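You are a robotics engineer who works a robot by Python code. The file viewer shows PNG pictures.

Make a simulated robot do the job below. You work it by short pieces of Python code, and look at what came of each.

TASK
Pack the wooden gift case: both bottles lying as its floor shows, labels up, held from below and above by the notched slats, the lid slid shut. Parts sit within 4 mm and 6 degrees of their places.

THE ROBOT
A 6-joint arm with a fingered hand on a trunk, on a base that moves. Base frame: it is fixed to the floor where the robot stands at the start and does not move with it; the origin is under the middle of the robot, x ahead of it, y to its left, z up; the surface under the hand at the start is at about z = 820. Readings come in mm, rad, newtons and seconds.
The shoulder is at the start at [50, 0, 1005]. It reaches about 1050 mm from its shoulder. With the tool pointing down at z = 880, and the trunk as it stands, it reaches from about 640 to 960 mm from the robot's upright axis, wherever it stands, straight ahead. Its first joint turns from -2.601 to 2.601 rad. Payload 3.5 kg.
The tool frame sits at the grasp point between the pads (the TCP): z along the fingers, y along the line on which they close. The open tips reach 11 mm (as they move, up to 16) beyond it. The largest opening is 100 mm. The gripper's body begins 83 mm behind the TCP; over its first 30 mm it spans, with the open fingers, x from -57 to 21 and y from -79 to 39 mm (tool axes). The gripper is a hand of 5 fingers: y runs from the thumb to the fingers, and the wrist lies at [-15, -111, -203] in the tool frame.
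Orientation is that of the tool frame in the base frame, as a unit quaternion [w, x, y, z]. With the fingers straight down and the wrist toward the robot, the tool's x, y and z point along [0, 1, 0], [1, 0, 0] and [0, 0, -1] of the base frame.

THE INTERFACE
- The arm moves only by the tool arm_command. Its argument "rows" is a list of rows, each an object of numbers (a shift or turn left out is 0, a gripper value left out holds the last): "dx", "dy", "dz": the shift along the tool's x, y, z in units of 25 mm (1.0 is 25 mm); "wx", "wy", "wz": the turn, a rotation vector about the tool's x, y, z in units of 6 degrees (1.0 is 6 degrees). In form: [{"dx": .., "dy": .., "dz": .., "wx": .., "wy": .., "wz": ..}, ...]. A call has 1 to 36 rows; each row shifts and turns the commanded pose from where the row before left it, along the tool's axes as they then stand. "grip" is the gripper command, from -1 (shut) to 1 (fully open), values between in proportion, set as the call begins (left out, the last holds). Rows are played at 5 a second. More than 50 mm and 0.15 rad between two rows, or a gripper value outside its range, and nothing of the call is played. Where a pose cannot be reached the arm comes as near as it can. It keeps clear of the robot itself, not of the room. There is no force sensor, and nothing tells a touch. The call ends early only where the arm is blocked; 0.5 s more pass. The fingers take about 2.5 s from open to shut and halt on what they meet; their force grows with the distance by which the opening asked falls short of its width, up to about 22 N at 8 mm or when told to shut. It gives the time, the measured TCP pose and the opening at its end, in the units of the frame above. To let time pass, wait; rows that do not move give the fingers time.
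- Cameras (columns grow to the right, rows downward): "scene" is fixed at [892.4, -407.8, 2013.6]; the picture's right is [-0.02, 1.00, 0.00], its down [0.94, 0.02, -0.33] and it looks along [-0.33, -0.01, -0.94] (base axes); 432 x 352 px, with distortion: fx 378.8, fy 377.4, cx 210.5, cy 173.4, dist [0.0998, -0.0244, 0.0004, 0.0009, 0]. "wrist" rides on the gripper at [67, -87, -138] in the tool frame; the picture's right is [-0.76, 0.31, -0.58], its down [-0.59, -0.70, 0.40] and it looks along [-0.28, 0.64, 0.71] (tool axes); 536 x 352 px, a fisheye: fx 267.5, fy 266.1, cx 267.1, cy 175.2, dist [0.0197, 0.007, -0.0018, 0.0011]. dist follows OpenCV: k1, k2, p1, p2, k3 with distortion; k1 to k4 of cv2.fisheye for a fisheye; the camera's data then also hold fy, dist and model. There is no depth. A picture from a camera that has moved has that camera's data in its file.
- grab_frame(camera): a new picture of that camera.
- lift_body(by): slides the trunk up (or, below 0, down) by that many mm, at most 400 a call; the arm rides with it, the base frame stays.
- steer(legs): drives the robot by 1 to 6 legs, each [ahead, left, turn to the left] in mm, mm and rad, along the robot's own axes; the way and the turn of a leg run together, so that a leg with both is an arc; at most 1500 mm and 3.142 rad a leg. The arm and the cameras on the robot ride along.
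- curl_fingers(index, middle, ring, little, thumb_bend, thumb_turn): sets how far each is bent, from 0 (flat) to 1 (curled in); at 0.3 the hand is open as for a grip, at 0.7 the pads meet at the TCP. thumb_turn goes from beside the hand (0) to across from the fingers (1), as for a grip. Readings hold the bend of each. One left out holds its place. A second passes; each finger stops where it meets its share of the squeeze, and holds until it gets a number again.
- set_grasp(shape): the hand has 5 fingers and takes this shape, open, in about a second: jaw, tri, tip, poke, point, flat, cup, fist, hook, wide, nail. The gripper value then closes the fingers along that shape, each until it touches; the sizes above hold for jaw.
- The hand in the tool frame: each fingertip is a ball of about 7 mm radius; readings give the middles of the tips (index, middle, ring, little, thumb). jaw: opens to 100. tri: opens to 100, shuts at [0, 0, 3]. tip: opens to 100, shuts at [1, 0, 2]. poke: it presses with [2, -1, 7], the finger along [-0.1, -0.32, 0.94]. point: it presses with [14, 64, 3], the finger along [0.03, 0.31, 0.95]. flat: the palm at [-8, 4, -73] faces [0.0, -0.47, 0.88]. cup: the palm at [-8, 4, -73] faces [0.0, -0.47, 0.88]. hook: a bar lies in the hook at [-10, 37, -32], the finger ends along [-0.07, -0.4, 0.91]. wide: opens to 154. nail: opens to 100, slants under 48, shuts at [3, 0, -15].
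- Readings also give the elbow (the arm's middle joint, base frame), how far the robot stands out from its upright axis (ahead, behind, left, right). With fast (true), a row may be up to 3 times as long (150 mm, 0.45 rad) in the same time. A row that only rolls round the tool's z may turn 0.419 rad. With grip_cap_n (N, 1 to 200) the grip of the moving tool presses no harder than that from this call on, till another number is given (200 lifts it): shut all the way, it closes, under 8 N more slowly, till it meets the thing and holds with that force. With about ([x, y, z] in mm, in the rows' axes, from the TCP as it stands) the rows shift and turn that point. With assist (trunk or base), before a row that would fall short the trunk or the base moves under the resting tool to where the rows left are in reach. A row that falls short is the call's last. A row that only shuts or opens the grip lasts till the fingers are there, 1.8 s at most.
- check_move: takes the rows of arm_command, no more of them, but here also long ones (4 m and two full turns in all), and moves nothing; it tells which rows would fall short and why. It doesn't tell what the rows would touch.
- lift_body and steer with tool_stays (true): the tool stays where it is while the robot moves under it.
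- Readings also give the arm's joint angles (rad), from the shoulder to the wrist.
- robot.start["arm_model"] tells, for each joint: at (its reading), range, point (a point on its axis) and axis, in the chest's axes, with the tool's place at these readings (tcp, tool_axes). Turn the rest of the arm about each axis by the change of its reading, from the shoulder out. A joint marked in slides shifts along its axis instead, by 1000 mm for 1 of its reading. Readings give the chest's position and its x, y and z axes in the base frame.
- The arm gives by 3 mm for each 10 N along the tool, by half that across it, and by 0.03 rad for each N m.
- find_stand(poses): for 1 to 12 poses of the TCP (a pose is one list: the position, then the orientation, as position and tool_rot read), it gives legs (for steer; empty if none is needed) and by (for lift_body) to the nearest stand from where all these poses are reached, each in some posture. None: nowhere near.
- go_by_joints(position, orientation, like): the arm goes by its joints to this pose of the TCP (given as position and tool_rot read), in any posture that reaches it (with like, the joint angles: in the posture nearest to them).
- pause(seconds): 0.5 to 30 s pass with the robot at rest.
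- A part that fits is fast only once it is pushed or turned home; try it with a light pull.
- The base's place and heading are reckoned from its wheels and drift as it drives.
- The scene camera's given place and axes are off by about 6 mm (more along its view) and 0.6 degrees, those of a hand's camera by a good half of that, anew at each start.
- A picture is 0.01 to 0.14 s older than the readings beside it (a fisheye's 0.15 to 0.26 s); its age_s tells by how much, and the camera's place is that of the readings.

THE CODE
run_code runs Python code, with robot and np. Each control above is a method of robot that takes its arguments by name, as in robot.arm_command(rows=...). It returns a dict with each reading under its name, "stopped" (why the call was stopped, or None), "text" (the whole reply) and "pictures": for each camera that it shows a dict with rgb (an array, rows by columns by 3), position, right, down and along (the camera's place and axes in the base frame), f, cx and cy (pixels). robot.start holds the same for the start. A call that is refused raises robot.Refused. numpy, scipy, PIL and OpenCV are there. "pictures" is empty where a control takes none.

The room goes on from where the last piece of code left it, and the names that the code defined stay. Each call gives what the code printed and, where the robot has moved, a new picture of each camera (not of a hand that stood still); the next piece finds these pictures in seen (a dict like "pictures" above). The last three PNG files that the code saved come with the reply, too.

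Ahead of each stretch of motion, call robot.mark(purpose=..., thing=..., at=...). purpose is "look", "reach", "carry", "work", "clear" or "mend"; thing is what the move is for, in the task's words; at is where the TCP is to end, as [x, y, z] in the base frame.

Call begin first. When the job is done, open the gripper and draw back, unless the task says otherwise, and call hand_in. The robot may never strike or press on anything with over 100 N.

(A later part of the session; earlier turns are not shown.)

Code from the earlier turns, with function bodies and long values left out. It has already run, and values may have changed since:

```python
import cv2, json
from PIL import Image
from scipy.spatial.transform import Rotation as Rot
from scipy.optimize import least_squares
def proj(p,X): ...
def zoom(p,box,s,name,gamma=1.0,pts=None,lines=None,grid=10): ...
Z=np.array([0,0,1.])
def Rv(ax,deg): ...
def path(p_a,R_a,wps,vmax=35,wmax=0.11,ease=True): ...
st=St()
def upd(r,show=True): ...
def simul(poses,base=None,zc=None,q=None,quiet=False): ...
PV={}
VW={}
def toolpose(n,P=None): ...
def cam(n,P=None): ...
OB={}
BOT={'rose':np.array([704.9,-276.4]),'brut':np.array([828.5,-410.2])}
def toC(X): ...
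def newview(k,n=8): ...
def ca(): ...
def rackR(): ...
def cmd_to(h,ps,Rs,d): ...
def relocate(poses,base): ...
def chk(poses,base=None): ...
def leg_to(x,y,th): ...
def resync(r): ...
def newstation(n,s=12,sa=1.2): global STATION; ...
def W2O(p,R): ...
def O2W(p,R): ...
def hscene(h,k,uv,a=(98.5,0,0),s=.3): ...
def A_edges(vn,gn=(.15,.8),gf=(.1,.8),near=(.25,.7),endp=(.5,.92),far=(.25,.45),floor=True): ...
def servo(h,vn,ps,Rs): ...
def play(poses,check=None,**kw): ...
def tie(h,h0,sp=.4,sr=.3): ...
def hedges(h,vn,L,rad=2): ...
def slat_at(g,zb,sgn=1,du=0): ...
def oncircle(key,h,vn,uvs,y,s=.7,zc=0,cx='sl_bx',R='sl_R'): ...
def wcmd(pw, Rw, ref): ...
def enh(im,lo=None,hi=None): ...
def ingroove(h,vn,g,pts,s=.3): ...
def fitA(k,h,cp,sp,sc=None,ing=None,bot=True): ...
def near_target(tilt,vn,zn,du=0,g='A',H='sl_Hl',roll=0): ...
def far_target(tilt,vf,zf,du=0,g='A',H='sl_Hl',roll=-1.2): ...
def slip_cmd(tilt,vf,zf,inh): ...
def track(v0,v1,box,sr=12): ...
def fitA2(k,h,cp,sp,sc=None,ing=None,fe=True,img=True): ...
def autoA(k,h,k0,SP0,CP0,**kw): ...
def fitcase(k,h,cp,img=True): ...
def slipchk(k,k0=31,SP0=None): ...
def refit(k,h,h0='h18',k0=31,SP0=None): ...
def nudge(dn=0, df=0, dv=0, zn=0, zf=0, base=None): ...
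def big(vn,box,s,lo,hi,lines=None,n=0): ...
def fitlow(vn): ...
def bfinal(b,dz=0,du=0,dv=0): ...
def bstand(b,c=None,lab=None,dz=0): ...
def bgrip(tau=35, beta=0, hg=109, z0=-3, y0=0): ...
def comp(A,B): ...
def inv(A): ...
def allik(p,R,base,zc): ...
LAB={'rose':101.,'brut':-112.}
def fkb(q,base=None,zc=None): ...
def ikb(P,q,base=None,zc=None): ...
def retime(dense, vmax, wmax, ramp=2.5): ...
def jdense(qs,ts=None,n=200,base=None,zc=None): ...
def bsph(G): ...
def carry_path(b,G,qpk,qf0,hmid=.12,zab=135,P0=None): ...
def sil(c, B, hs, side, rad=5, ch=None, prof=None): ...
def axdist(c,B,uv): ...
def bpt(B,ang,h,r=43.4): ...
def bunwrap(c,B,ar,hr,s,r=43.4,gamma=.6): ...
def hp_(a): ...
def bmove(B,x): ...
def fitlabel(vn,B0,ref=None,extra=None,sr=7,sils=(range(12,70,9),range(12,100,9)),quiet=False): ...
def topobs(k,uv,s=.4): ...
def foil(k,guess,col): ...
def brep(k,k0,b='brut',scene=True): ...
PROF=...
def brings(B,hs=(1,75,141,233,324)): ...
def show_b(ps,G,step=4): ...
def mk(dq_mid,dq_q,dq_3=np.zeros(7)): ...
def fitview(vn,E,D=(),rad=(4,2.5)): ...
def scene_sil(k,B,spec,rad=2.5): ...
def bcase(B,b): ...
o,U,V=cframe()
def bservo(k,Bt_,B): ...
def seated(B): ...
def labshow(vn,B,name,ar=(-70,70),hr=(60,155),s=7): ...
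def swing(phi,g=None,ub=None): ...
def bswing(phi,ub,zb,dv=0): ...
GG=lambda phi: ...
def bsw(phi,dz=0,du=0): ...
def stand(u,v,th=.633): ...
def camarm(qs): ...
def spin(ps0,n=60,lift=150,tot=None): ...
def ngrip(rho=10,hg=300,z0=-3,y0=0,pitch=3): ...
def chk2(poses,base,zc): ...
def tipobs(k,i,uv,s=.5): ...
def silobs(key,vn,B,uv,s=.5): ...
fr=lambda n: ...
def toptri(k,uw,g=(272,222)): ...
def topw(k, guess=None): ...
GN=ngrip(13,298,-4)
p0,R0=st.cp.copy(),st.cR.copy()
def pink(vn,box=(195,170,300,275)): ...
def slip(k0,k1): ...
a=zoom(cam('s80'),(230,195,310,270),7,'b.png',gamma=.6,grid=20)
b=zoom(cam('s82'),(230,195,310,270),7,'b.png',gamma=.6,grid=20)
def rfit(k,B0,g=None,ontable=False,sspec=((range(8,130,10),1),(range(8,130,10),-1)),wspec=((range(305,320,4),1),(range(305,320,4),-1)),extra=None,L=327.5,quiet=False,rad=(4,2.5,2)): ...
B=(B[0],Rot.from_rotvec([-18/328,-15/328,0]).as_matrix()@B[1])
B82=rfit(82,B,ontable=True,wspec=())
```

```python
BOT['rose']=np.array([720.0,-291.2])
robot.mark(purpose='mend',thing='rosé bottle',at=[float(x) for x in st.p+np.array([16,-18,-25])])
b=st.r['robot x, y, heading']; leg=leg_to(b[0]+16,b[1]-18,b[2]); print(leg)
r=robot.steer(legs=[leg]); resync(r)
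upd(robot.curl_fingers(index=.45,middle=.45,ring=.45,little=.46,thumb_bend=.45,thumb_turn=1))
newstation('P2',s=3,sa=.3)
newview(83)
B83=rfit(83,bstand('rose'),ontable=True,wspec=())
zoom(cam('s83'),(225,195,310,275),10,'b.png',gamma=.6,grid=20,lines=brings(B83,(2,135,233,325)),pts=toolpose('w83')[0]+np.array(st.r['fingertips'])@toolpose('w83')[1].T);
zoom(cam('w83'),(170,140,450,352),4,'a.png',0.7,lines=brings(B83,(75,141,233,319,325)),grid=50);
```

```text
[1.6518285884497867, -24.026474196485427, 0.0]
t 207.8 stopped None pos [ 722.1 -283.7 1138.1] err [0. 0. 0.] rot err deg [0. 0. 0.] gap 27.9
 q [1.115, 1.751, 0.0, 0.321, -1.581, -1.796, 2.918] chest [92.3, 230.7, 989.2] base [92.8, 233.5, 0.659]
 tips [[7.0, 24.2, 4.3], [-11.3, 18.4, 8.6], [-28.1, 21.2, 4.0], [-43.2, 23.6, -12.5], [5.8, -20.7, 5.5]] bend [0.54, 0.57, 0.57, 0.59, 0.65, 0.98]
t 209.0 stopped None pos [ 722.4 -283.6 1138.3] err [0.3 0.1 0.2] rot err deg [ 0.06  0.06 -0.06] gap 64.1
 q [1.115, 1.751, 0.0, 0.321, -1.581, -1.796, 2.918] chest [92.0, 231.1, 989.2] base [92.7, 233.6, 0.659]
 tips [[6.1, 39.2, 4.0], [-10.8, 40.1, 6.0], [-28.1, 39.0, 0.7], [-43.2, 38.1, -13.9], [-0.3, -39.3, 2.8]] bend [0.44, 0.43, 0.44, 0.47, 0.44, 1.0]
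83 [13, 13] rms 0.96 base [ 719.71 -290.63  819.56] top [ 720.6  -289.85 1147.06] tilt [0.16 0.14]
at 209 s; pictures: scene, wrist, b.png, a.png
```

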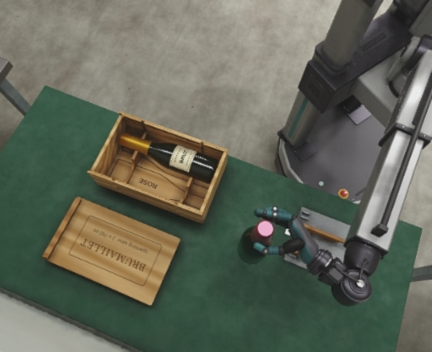

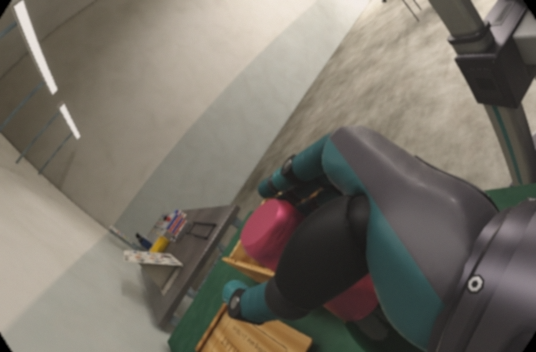

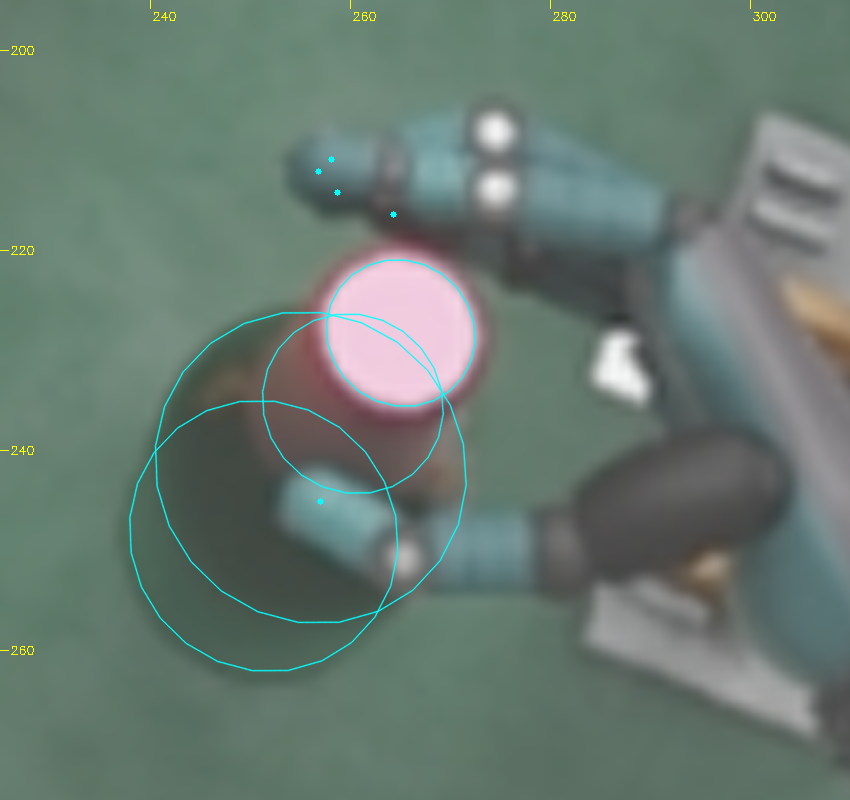

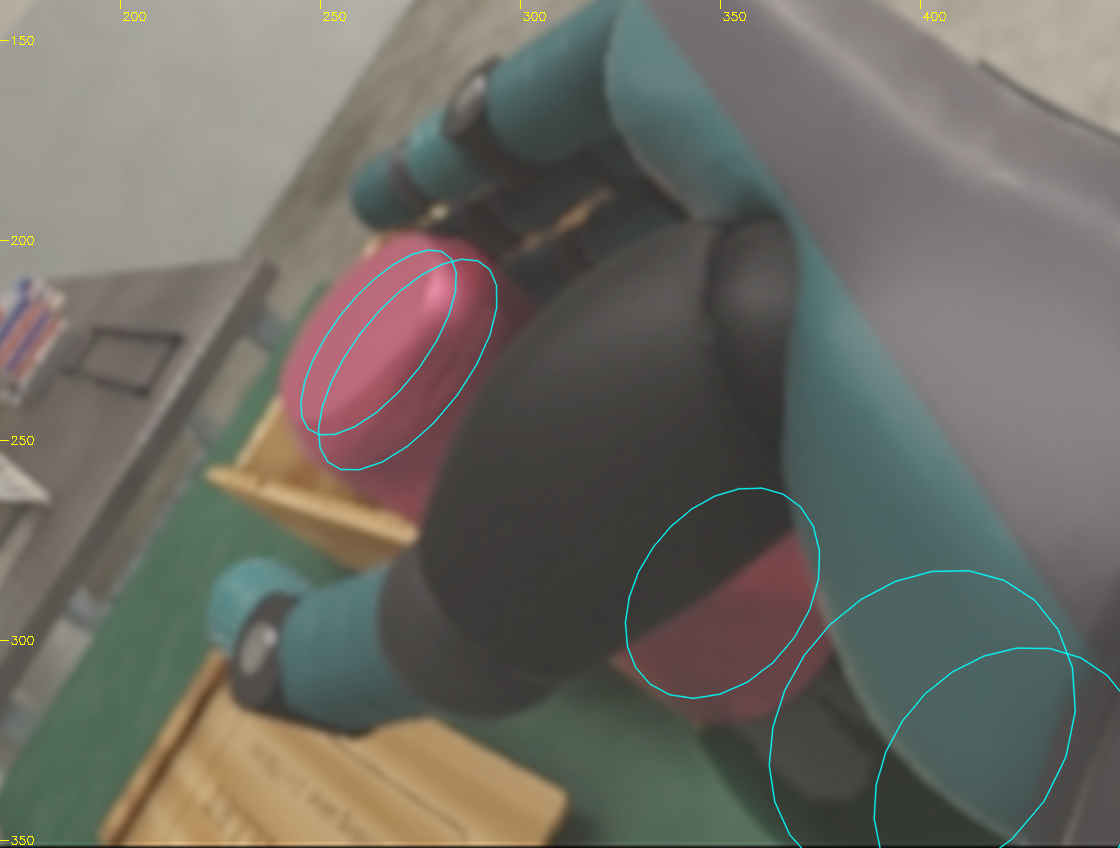

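```python
BOT['rose']=np.array([721.0,-291.0])
tipobs(83,0,(257.3,211.2)); tipobs(83,4,(256.5,244.8))
GN=ngrip(13,294,-3.5); PN=wcmd(*comp(bstand('rose'),GN),'w83'); print(PN[0]-st.cp)
OB.pop('tip83_0'); OB.pop('tip83_4')
robot.mark(purpose='mend',thing='rosé bottle',at=[float(x) for x in PN[0]])
ps=path(st.cp,st.cR,[(PN[0]-PN[1][:,2]*30+Z*1,PN[1])],12,.03); simul(ps)
play(ps,check=False)
newview(84)
c=cam('w84'); B=bstand('rose'); dd=[]
for sd in (1,-1):
    uv=sil(c,B,range(288,319,6),sd,rad=5); h,rr=axdist(c,B,uv); dd.append(np.median(np.abs(rr)-20)); print(sd,h.round(0),rr.round(1))
lat=(dd[0]-dd[1])/2; print('lateral',lat)
a=labshow('w70',bstand('rose',np.array([707.75,-277.19]),103.6),'c.png',s=4); b=labshow('w77',bstand('rose',np.array([703.6,-279.56]),99.6),'c.png',s=4); c_=labshow('w84',bstand('rose'),'c.png',s=4); Image.fromarray(np.hstack([a,b,c_])).save('c.png')
zoom(cam('w84'),(160,160,440,352),4,'a.png',0.7,lines=brings(bstand('rose'),(75,141,233,319,325)),grid=50);
```

```text
[  1.06   8.36 -24.23]
n 6 min margins [1.45 0.66 9.   0.05 1.29 0.17 0.04] min|q6| 1.8 end q [ 1.07  1.73  0.    0.3  -1.57 -1.84  2.96] max step [0.01 0.01 0.   0.   0.   0.01 0.01]
t 210.6 stopped None pos [ 722.9 -244.6 1118.2] err [-1.16  0.79  1.8 ] rot err deg [-0.18  0.12 -0.11] gap 64.1
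 q [1.07, 1.73, 0.0, 0.304, -1.576, -1.84, 2.96] chest [92.1, 231.2, 989.2] base [92.7, 233.6, 0.659]
 tips [[6.0, 39.9, 3.3], [-10.8, 37.9, 3.2], [-28.1, 39.0, 0.7], [-43.1, 39.2, -14.2], [-0.3, -39.3, 2.8]] bend [0.43, 0.45, 0.45, 0.46, 0.45, 0.99]
1 [288. 294. 300. 306. 312. 319.] [21.8 22.1 22.4 21.9 21.9 22.5]
-1 [288. 294. 300. 306. 312. 318.] [-19.9 -19.8 -19.9 -19.9 -19.8 -19.9]
lateral 1.0677840600736017
at 211 s; pictures: scene, wrist, c.png, a.png
```

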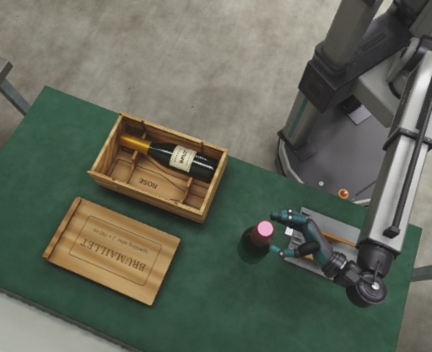

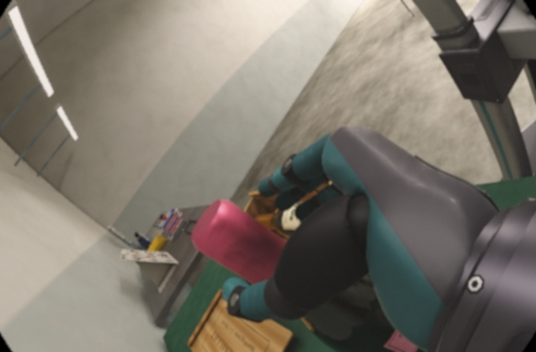

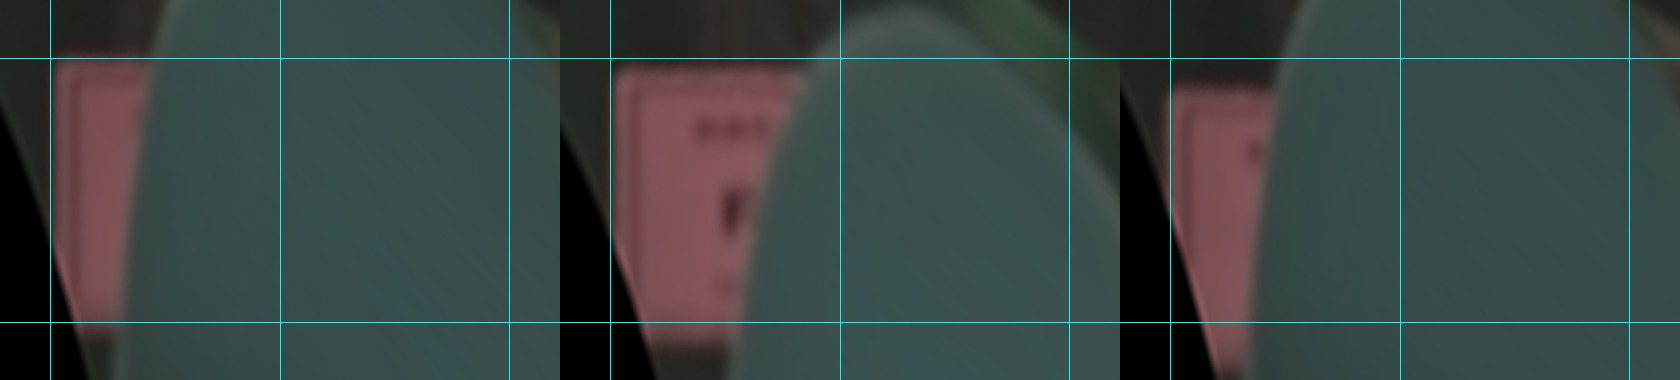

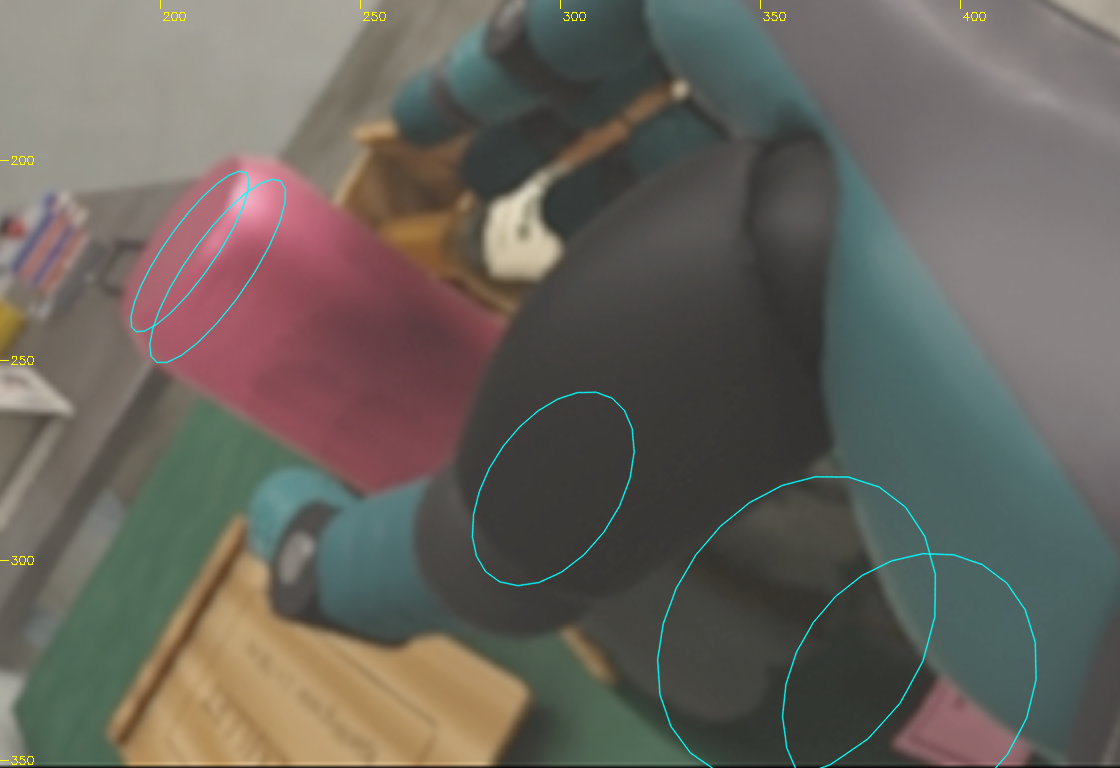

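```python
e1=c['position'][:2]-BOT['rose']; e1/=np.linalg.norm(e1); e2=np.array([-e1[1],e1[0]])
BOT['rose']=BOT['rose']+lat*e2+1.2*e1; LAB['rose']=99.3
GN=ngrip(13,293,-3.5); PN=wcmd(*comp(bstand('rose'),GN),'w84'); print(PN[0]-st.cp)
ps=path(st.cp,st.cR,[PN],10,.03); simul(ps)
play(ps,check=False)
upd(robot.curl_fingers(index=.75,middle=.75,ring=.75,little=.72,thumb_bend=.8,thumb_turn=1))
upd(robot.pause(seconds=1.0))
newview(85)
slip(79,85)
a=zoom(cam('w79'),(190,140,380,340),3,'a.png',grid=20); b=zoom(cam('w85'),(190,140,380,340),3,'a.png',grid=20)
Image.fromarray(np.hstack([a,b])).save('a.png')
zoom(cam('s85'),(225,195,310,275),10,'b.png',0.7,pts=toolpose('w85')[0]+np.array(st.r['fingertips'])@toolpose('w85')[1].T,grid=10,lines=brings(bstand('rose'),(293,)));
```

```text
[ -0.54 -28.76  -4.59]
n 5 min margins [1.46 0.68 9.   0.07 1.29 0.17 0.04] min|q6| 1.81 end q [ 1.11  1.72  0.    0.31 -1.56 -1.81  2.97] max step [0.01 0.   0.   0.   0.   0.01 0.  ]
t 211.8 stopped None pos [ 723.1 -272.9 1113. ] err [-0.42  1.26  1.19] rot err deg [-0.33  0.06 -0.26] gap 64.1
 q [1.103, 1.719, 0.0, 0.316, -1.569, -1.817, 2.969] chest [92.1, 231.1, 989.2] base [92.7, 233.6, 0.659]
 tips [[6.0, 39.9, 3.3], [-10.8, 37.9, 3.2], [-28.1, 39.0, 0.7], [-43.1, 39.2, -14.2], [0.1, -39.7, 2.6]] bend [0.43, 0.45, 0.45, 0.46, 0.45, 0.99]
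t 213.1 stopped None pos [ 723.2 -270.9 1113.9] err [-0.32  3.26  2.09] rot err deg [-0.03  0.33 -0.08] gap 35.6
 q [1.101, 1.721, 0.0, 0.314, -1.567, -1.813, 2.958] chest [91.5, 233.4, 989.5] base [92.7, 233.6, 0.659]
 tips [[9.2, 22.2, 4.7], [-12.4, 21.9, 5.0], [-30.7, 23.2, 0.3], [-46.2, 19.8, -11.1], [-1.9, -28.0, 6.7]] bend [0.56, 0.57, 0.57, 0.59, 0.67, 1.0]
t 214.1 stopped None pos [ 723.4 -271.  1114.1] err [-0.12  3.16  2.29] rot err deg [ 0.03  0.27 -0.03] gap 35.6
 q [1.101, 1.723, 0.0, 0.314, -1.567, -1.815, 2.96] chest [91.5, 233.4, 989.4] base [92.7, 233.6, 0.659]
 tips [[8.8, 20.8, 4.6], [-12.4, 21.9, 5.0], [-30.7, 23.2, 0.3], [-46.8, 20.0, -10.9], [-1.9, -28.0, 6.7]] bend [0.56, 0.57, 0.57, 0.59, 0.68, 1.0]
neck shift px 79 85 [-10.    -0.25] 0.975
at 214 s; pictures: scene, wrist, a.png, b.png
```

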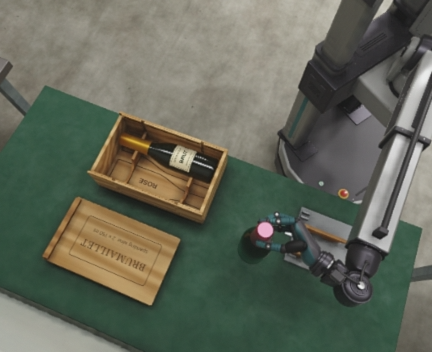

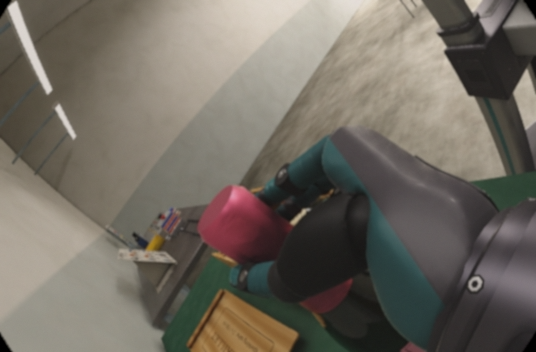

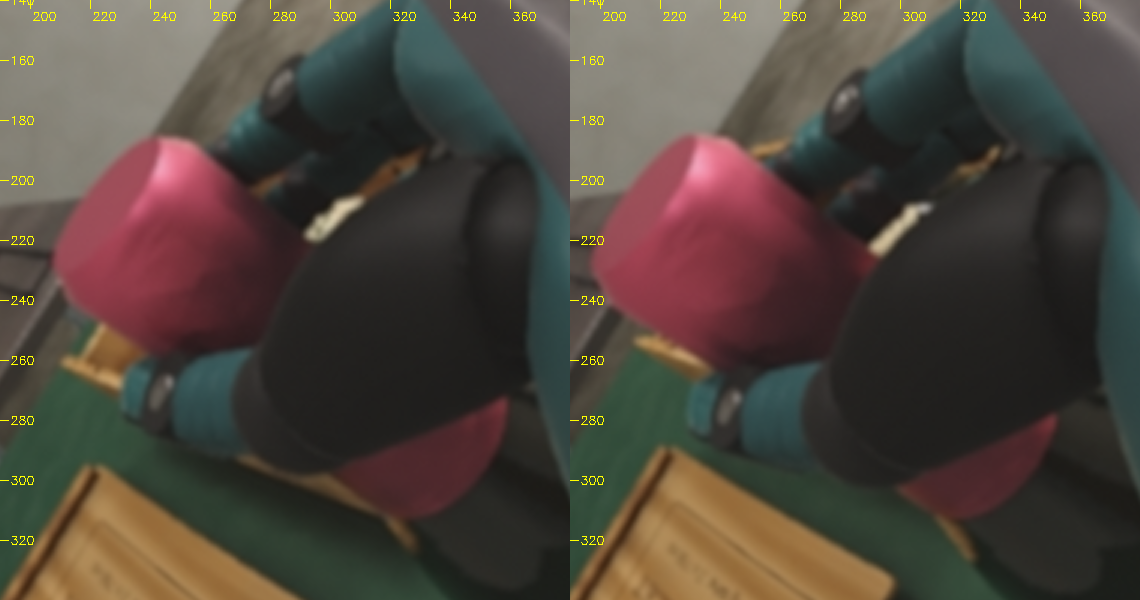

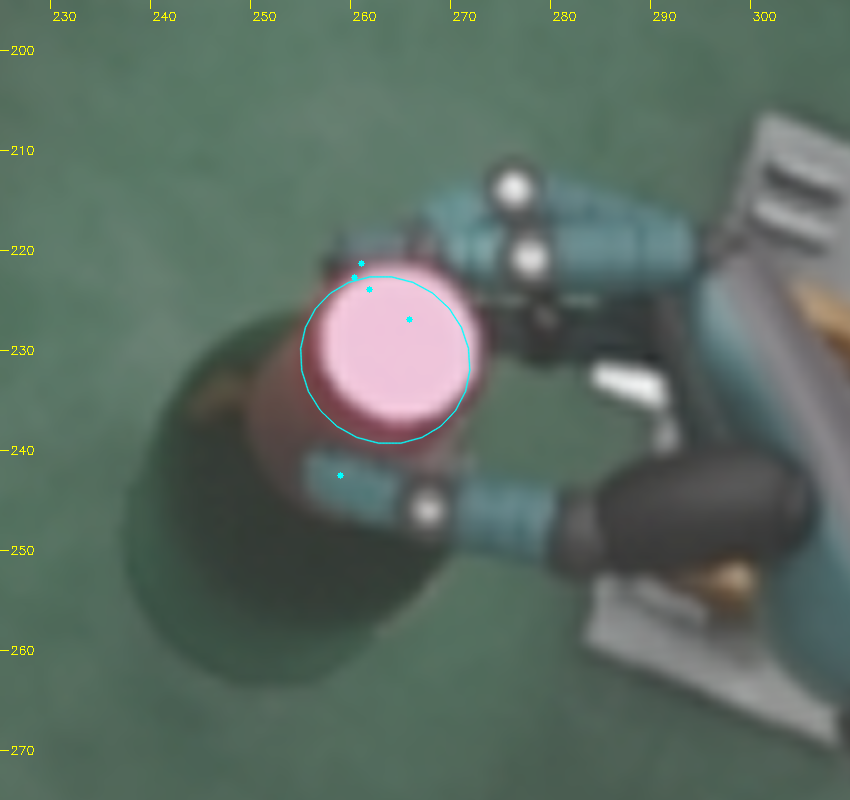

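```python
robot.mark(purpose='carry',thing='rosé bottle',at=[float(x) for x in comp(bfinal('rose'),GN)[0]])
p0,R0=st.cp.copy(),st.cR.copy()
play([(p0+Z*d,R0) for d in (2,5,9,13,17,20.5,22)],check=False)
newview(86); slip(85,86)
upd(robot.pause(seconds=1.0))
newview(87); slip(86,87)
a=zoom(cam('w85'),(190,140,380,340),3,'a.png',grid=20); b=zoom(cam('w87'),(190,140,380,340),3,'a.png',grid=20)
Image.fromarray(np.hstack([a,b])).save('a.png')
B87=rfit(87,bstand('rose',BOT['rose']+[8,-6],dz=14),wspec=((range(311,320,4),1),(range(307,320,4),-1)))
zoom(cam('s87'),(225,195,310,275),10,'b.png',gamma=.6,grid=20,lines=brings(B87,(2,135,233,325)));
```

```text
t 215.9 stopped None pos [ 723.5 -273.4 1133.1] err [-0.02  0.76 -0.71] rot err deg [-0.21  0.05 -0.03] gap 39.5
 q [1.103, 1.749, 0.0, 0.318, -1.573, -1.815, 2.937] chest [92.9, 233.2, 989.6] base [92.7, 233.6, 0.659]
 tips [[8.8, 20.8, 4.6], [-12.1, 21.4, 5.2], [-30.4, 22.2, 0.4], [-50.9, 18.3, -10.7], [-14.1, -28.0, 4.7]] bend [0.57, 0.58, 0.58, 0.59, 0.7, 1.0]
neck shift px 85 86 [16.   10.25] 0.919
t 216.9 stopped None pos [ 723.5 -273.4 1132.8] err [-0.02  0.76 -1.01] rot err deg [-0.21  0.05 -0.03] gap 39.5
 q [1.103, 1.749, 0.0, 0.318, -1.573, -1.815, 2.937] chest [92.9, 233.2, 989.7] base [92.7, 233.6, 0.659]
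 tips [[8.8, 20.8, 4.6], [-12.1, 21.4, 5.2], [-30.4, 22.2, 0.4], [-50.9, 18.3, -10.7], [-14.5, -27.9, 4.8]] bend [0.57, 0.58, 0.58, 0.59, 0.7, 1.0]
neck shift px 86 87 [0.25 0.25] 0.999
87 [13, 13, 1, 4] rms 0.61 base [ 722.75 -295.69  843.99] top [ 728.66 -291.57 1171.41] tilt [1.03 0.72]
at 217 s; pictures: scene, wrist, a.png, b.png
```

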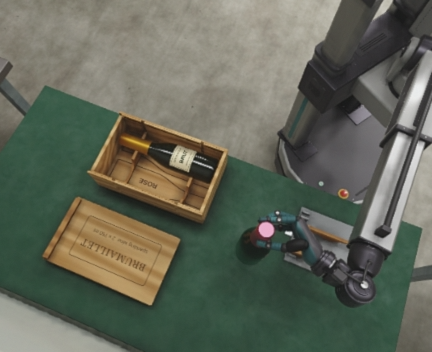

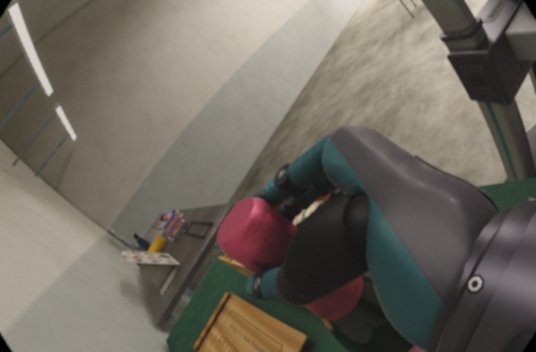

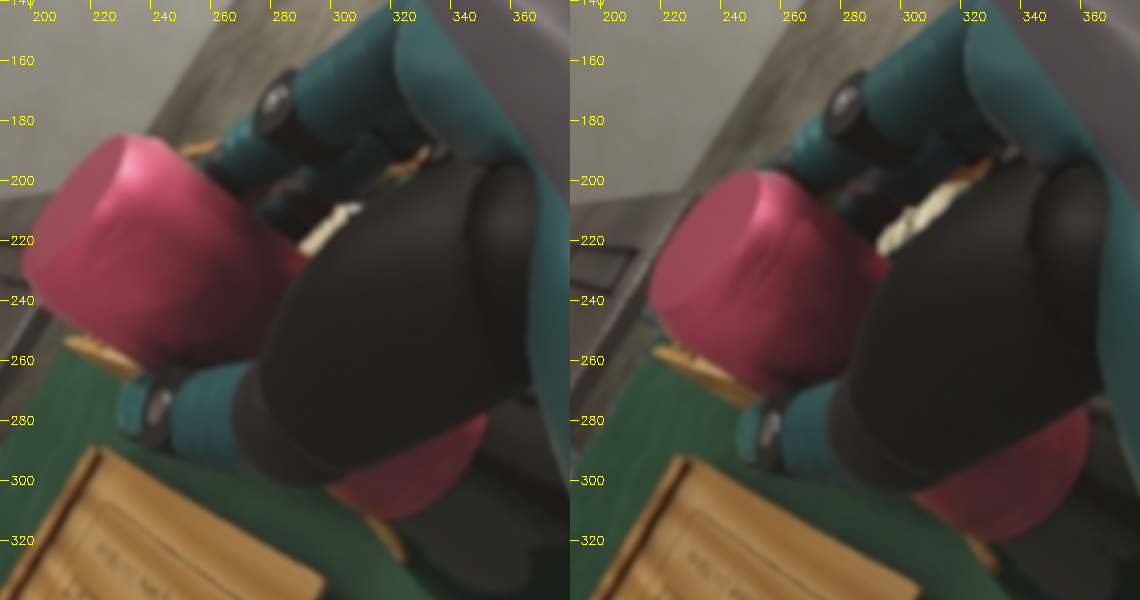

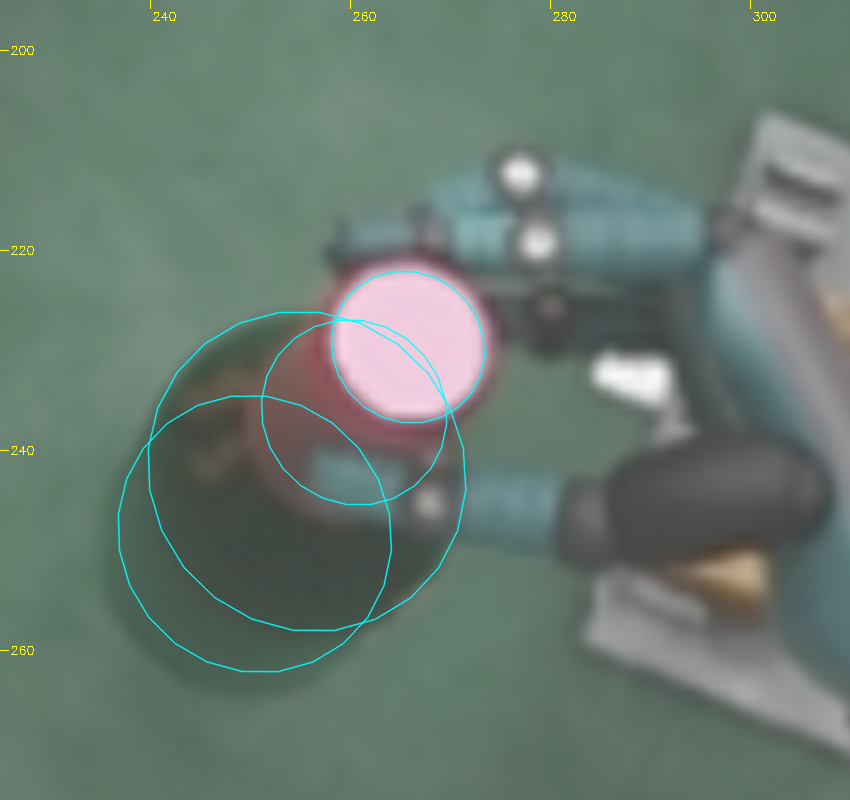

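```python
def slip(k0,k1):
    a=pink('w%d'%k0,(205,180,275,245)).astype(np.float32); b=pink('w%d'%k1,(185,160,295,265)).astype(np.float32)
    a=cv2.resize(a,None,fx=10,fy=10,interpolation=cv2.INTER_CUBIC); b=cv2.resize(b,None,fx=10,fy=10,interpolation=cv2.INTER_CUBIC)
    r=cv2.matchTemplate(b,a,cv2.TM_CCOEFF_NORMED); _,m,_,l=cv2.minMaxLoc(r); print('neck shift px',k0,k1,np.array(l)/10-20,round(m,3))
slip(86,87)
play([(st.cp+Z*9,st.cR)],check=False)
newview(88); slip(87,88)
upd(robot.pause(seconds=2.0))
newview(89); slip(88,89)
a=zoom(cam('w87'),(190,140,380,340),3,'a.png',grid=20); b=zoom(cam('w89'),(190,140,380,340),3,'a.png',grid=20)
Image.fromarray(np.hstack([a,b])).save('a.png')
a=zoom(cam('s87'),(225,200,305,275),7,'b.png',gamma=.6,grid=20); b=zoom(cam('s89'),(225,200,305,275),7,'b.png',gamma=.6,grid=20)
Image.fromarray(np.hstack([a,b])).save('b.png')
```

```text
neck shift px 86 87 [0.1 0.3] 0.999
t 217.4 stopped None pos [ 723.1 -273.6 1142.4] err [-0.42  0.56 -0.41] rot err deg [-0.04  0.1  -0.09] gap 39.5
 q [1.103, 1.761, 0.0, 0.319, -1.574, -1.815, 2.927] chest [92.8, 233.2, 989.7] base [92.7, 233.6, 0.659]
 tips [[8.8, 20.8, 4.6], [-12.1, 21.4, 5.2], [-30.4, 22.2, 0.4], [-50.9, 18.3, -10.7], [-14.5, -27.9, 4.8]] bend [0.57, 0.58, 0.58, 0.59, 0.7, 1.0]
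neck shift px 87 88 [0.2 0.2] 0.999
t 219.4 stopped None pos [ 723.2 -273.7 1141.9] err [-0.32  0.46 -0.91] rot err deg [-0.21  0.05 -0.03] gap 39.5
 q [1.103, 1.759, 0.0, 0.319, -1.576, -1.815, 2.927] chest [92.9, 233.1, 989.7] base [92.7, 233.6, 0.659]
 tips [[8.8, 20.8, 4.6], [-12.1, 21.4, 5.2], [-30.4, 22.2, 0.4], [-50.9, 18.3, -10.7], [-14.5, -27.9, 4.8]] bend [0.57, 0.58, 0.58, 0.59, 0.7, 1.0]
neck shift px 88 89 [0.1 0.1] 0.999
at 219 s; pictures: scene, wrist, a.png, b.png
```

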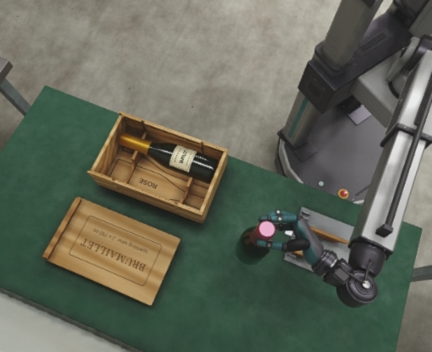

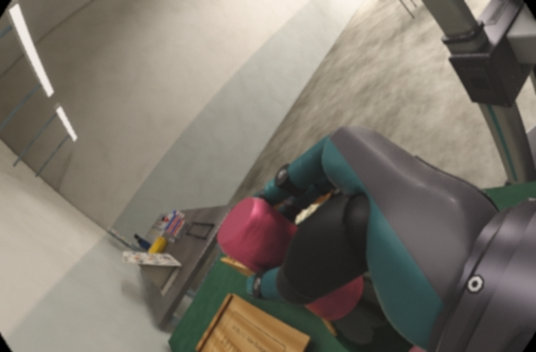

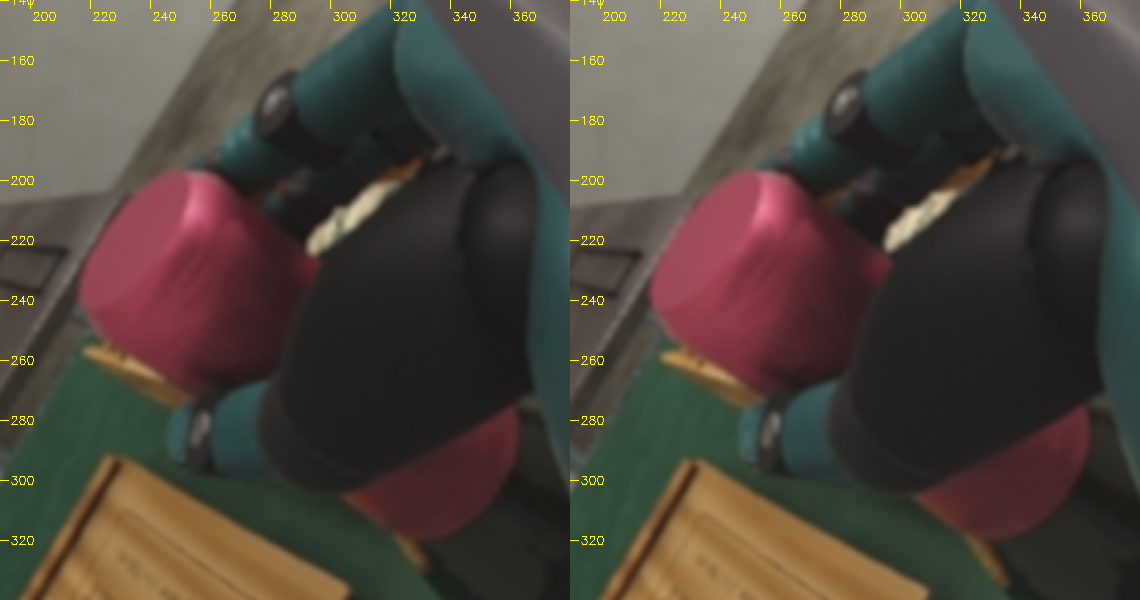

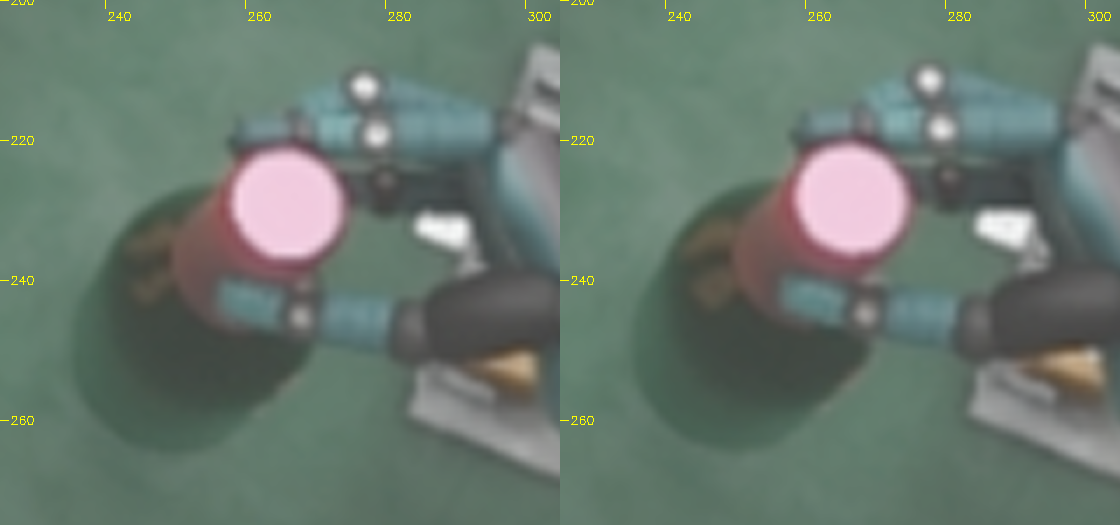

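```python
B85=rfit(85,bstand('rose'),ontable=True,wspec=((range(305,320,4),1),(range(305,320,4),-1)))
top85=proj(cam('w85'),B85[0]+322*B85[1][:,2])[0]
slip(85,89)
def wtop(k,sh): return lambda B:(proj(cam('w%d'%k),B[0]+322*B[1][:,2])[0]-top85-np.array(sh))/.5
B89=rfit(89,bstand('rose',BOT['rose']+[6,-6],dz=15),wspec=((range(313,320,3),1),(range(307,320,4),-1)),extra=wtop(89,(16.6,10.8)),rad=(4,3,2))
Bt85=comp(inv(toolpose('w85')),B85); Bt=comp(inv(toolpose('w89')),B89)
for b in (Bt85,Bt): print('base in tool',b[0],'axis',b[1][:,2],'neck at x=0',b[0]-b[1][:,2]*b[0][0]/b[1][0,2],'hg',-b[0][0]/b[1][0,2],'label',b[1][:,0])
zoom(cam('s89'),(225,195,310,275),10,'b.png',gamma=.6,grid=20,lines=brings(B89,(2,135,233,325)));
zoom(cam('w89'),(190,160,440,352),4,'a.png',0.7,lines=brings(B89,(75,141,233,319,325)),grid=50);
GR=inv(Bt)
tot=(ca()+270)-LAB['rose']; print(tot)
def spin2(n=60,lift=150,back=12):
    out=[]; top=B89[0]+306*B89[1][:,2]; tp,tR=toolpose('w89')
    for s in np.linspace(0,1,n):
        Rs=Rv([0,0,1],tot*s); p=top+Rs@(tp-top)+Z*np.interp(s,[0,.2,.5,1],[0,45,95,lift-(B89[0][2]-PV['zt'])])-V*back*min(1,s*2.5)
        out.append(wcmd(p,Rs@tR,'w89'))
    return out
d=spin2(); qs=simul(d); print(qs[::6].round(2),camarm(qs).min())
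ps=retime(d,20,.085); print(len(ps)); print(chk(ps[:36]))
```

```text
85 [13, 13, 4, 3] rms 0.56 base [ 716.91 -288.3   820.51] top [ 724.98 -290.53 1147.9 ] tilt [ 1.41 -0.39]
neck shift px 85 89 [16.5 10.5] 0.914
89 [13, 13, 2, 4] rms 0.6 base [ 725.16 -298.35  838.19] top [ 725.37 -289.29 1165.56] tilt [0.04 1.59]
base in tool [-291.98    3.28   12.98] axis [ 1.   -0.02 -0.05] neck at x=0 [ 0.   -3.21 -1.68] hg 292.41923109203617 label [-0.04  0.22 -0.97]
base in tool [-303.46   -4.7    21.3 ] axis [ 1.    0.   -0.08] neck at x=0 [ 0.   -4.27 -3.14] hg 304.4419783393945 label [-0.08  0.22 -0.97]
151.3633451637595
n 60 min margins [0.88 0.42 9.   0.02 1.29 0.2  0.07] min|q6| 0.46 end q [ 1.69  1.93  0.    0.33  1.48 -1.45  0.33] max step [0.02 0.01 0.   0.01 0.14 0.05 0.13]
[[ 1.11  1.76  0.    0.32 -1.57 -1.81  2.93]
 [ 1.11  1.81  0.    0.26 -1.52 -1.54  2.87]
 [ 1.14  1.86  0.    0.21 -1.43 -1.26  2.79]
 [ 1.2   1.91  0.    0.17 -1.27 -0.97  2.66]
 [ 1.29  1.95  0.    0.14 -0.97 -0.68  2.41]
 [ 1.39  1.98  0.    0.13 -0.38 -0.49  1.89]
 [ 1.5   1.99  0.    0.15  0.42 -0.5   1.15]
 [ 1.59  1.98  0.    0.18  0.95 -0.71  0.69]
 [ 1.65  1.96  0.    0.22  1.22 -0.97  0.48]
 [ 1.68  1.94  0.    0.28  1.38 -1.23  0.38]] 49.38139816819469
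35
every row is in reach
fingertips at the last pose, as now bent (base frame): [[742.0, -272.0, 1283.0], [742.0, -273.0, 1262.0], [739.0, -279.0, 1244.0], [731.0, -288.0, 1224.0], [700.0, -249.0, 1260.0]]
at 219 s; pictures: scene, wrist, b.png, a.png
```

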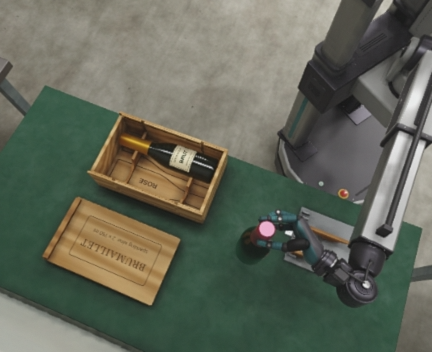

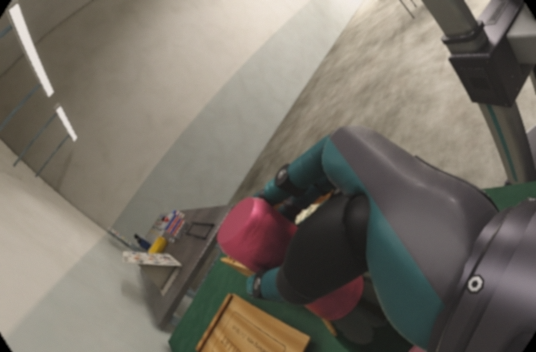

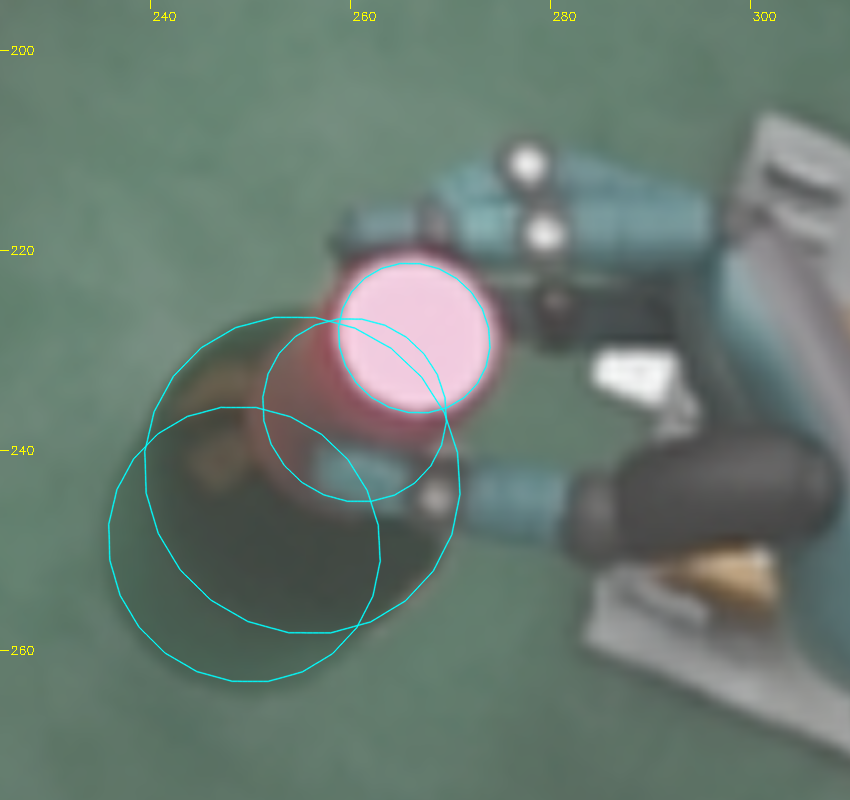

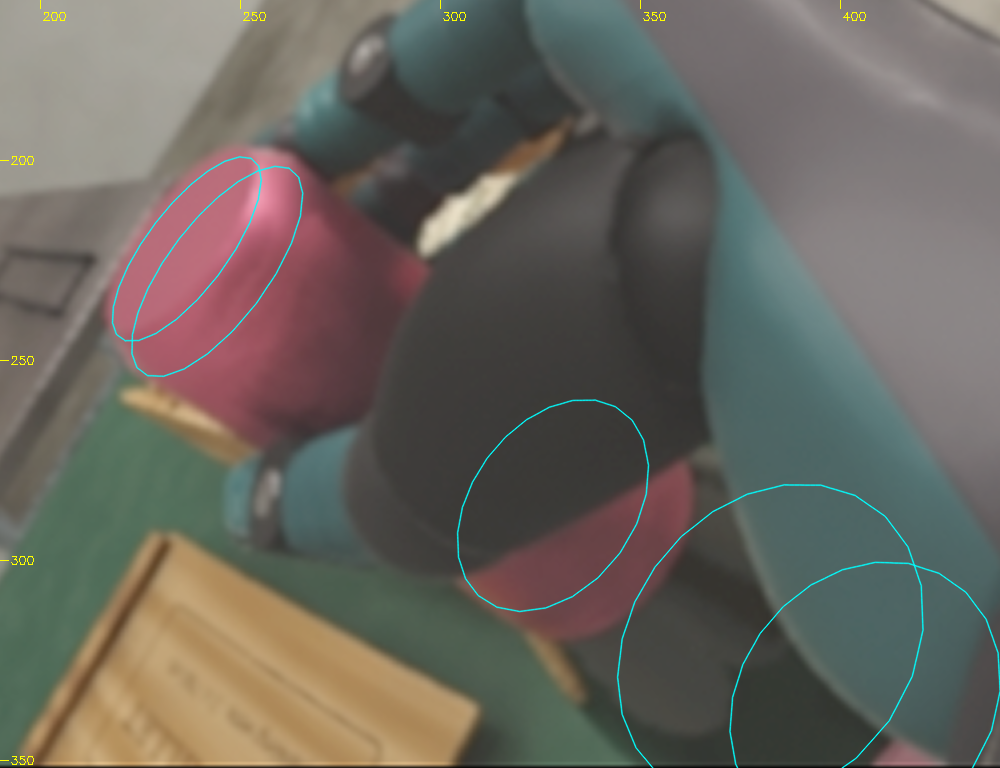

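```python
d=spin2(back=30); ps=retime(d,20,.085); print(len(ps)); simul(ps)
r=play(ps)
newview(90); slip(89,90)
a=zoom(cam('w89'),(190,140,380,340),3,'a.png',grid=20); b=zoom(cam('w90'),(190,140,380,340),3,'a.png',grid=20)
Image.fromarray(np.hstack([a,b])).save('a.png')
Bn=comp(toolpose('w90'),Bt); print(toC(Bn[0]),toC(Bn[0]+306*Bn[1][:,2]))
zoom(cam('s90'),(180,150,340,290),6,'b.png',gamma=.6,grid=20,lines=brings(Bn,(2,135,233,325)));
```

```text
35
n 35 min margins [0.86 0.41 9.   0.06 1.3  0.21 0.08] min|q6| 0.47 end q [ 1.71  1.93  0.    0.32  1.48 -1.46  0.34] max step [0.03 0.02 0.   0.02 0.26 0.09 0.23]
t 226.7 stopped None pos [ 705.  -263.5 1273.9] err [ 0.38 -2.06 -0.18] rot err deg [-0.37 -0.1   0.11] gap 39.8
 q [1.703, 1.936, 0.0, 0.314, 1.477, -1.461, 0.333] chest [92.8, 230.9, 989.3] base [92.7, 233.6, 0.659]
 tips [[10.2, 19.8, 5.2], [-12.1, 21.4, 5.2], [-30.4, 22.2, 0.4], [-50.9, 18.3, -10.7], [-15.4, -28.8, 5.0]] bend [0.57, 0.58, 0.58, 0.59, 0.7, 1.0]
neck shift px 89 90 [3.4 3.6] 0.968
[359.34 107.7  149.82] [353.36 106.05 455.76]
at 227 s; pictures: scene, wrist, a.png, b.png
```

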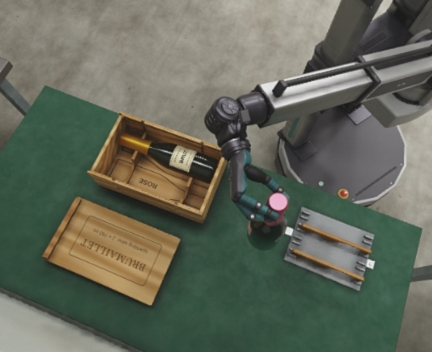

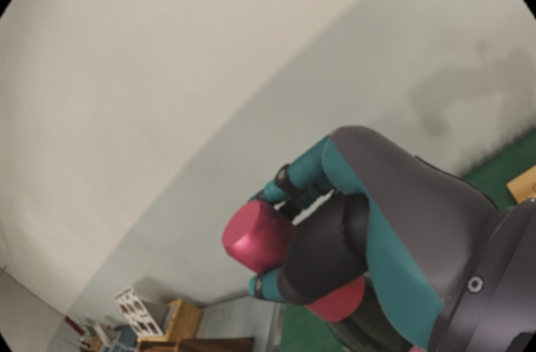

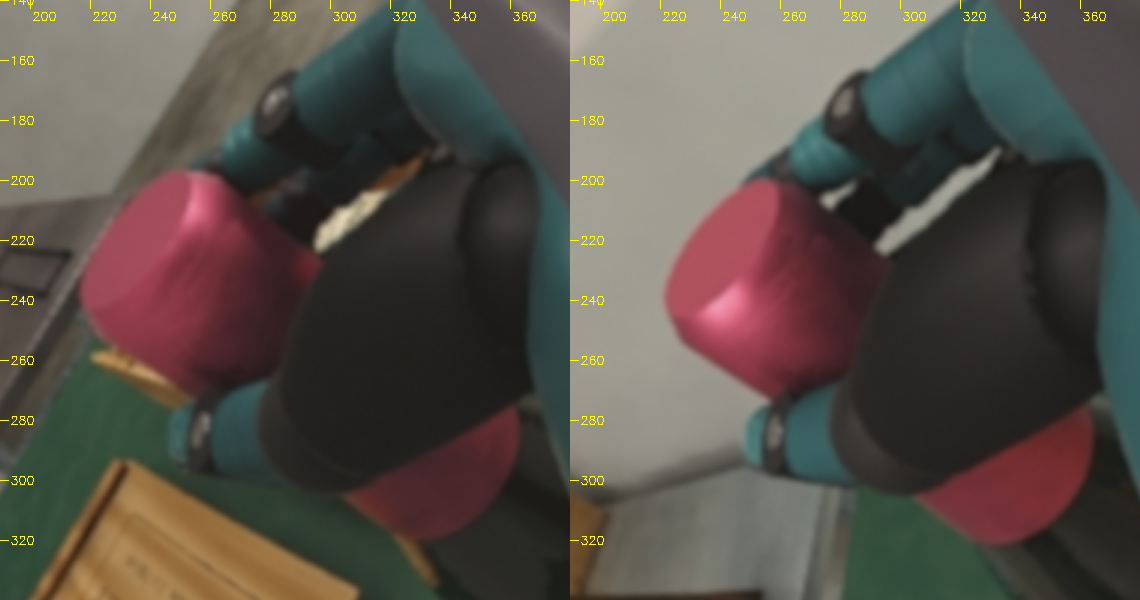

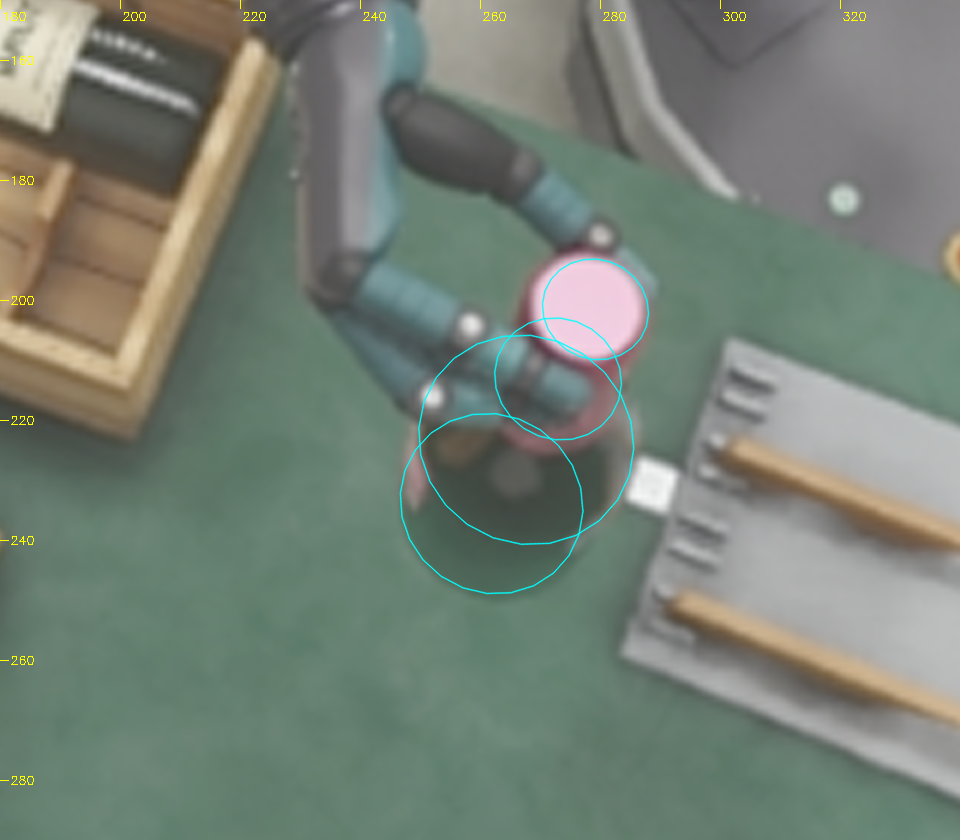

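```python
robot.mark(purpose='mend',thing='rosé bottle',at=[float(x) for x in st.cp-Z*154])
d=[(st.cp-Z*z,st.cR) for z in np.linspace(0,154,78)]
vm=np.interp(np.linspace(0,154,78),[0,100,138,154],[18,18,4,3])
ps=retime(d,vm,.1,3); print(len(ps),[round(float(st.cp[2]-p[0][2])) for p in ps]); simul(ps)
r=play(ps)
newview(91); slip(90,91)
Bn=comp(toolpose('w91'),Bt); print(toC(Bn[0]))
B91=rfit(91,(np.r_[Bn[0][:2],PV['zt']+1],Bn[1]),ontable=True,wspec=())
zoom(cam('s91'),(200,170,320,270),8,'b.png',gamma=.6,grid=20,lines=brings(B91,(2,135,233,325)));
```

```text
18 [3, 12, 26, 44, 61, 78, 96, 111, 122, 130, 135, 139, 143, 146, 150, 152, 154, 154]
n 18 min margins [0.86 0.48 9.   0.07 1.36 0.55 2.67] min|q6| 1.45 end q [ 1.71  1.74  0.    0.27  1.5  -1.45  0.14] max step [0.   0.02 0.   0.01 0.   0.   0.02]
t 230.4 stopped None pos [ 704.2 -258.9 1127.3] err [-0.42  2.54  7.22] rot err deg [-0.21 -0.38  0.12] gap 38.7
 q [1.703, 1.749, 0.0, 0.274, 1.503, -1.443, 0.147] chest [91.2, 233.4, 989.3] base [92.7, 233.6, 0.659]
 tips [[10.6, 20.7, 5.5], [-12.1, 21.4, 5.2], [-30.1, 22.7, -0.7], [-47.1, 17.6, -10.2], [-10.9, -29.4, 6.4]] bend [0.57, 0.58, 0.58, 0.6, 0.7, 1.0]
neck shift px 90 91 [-4.3 -2.7] 0.988
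[362.11 107.67   0.19]
91 [12, 12] rms 1.89 base [ 689.34 -266.81  821.87] top [ 696.2  -285.51 1148.76] tilt [ 1.2  -3.27]
at 230 s; pictures: scene, wrist, b.png
```

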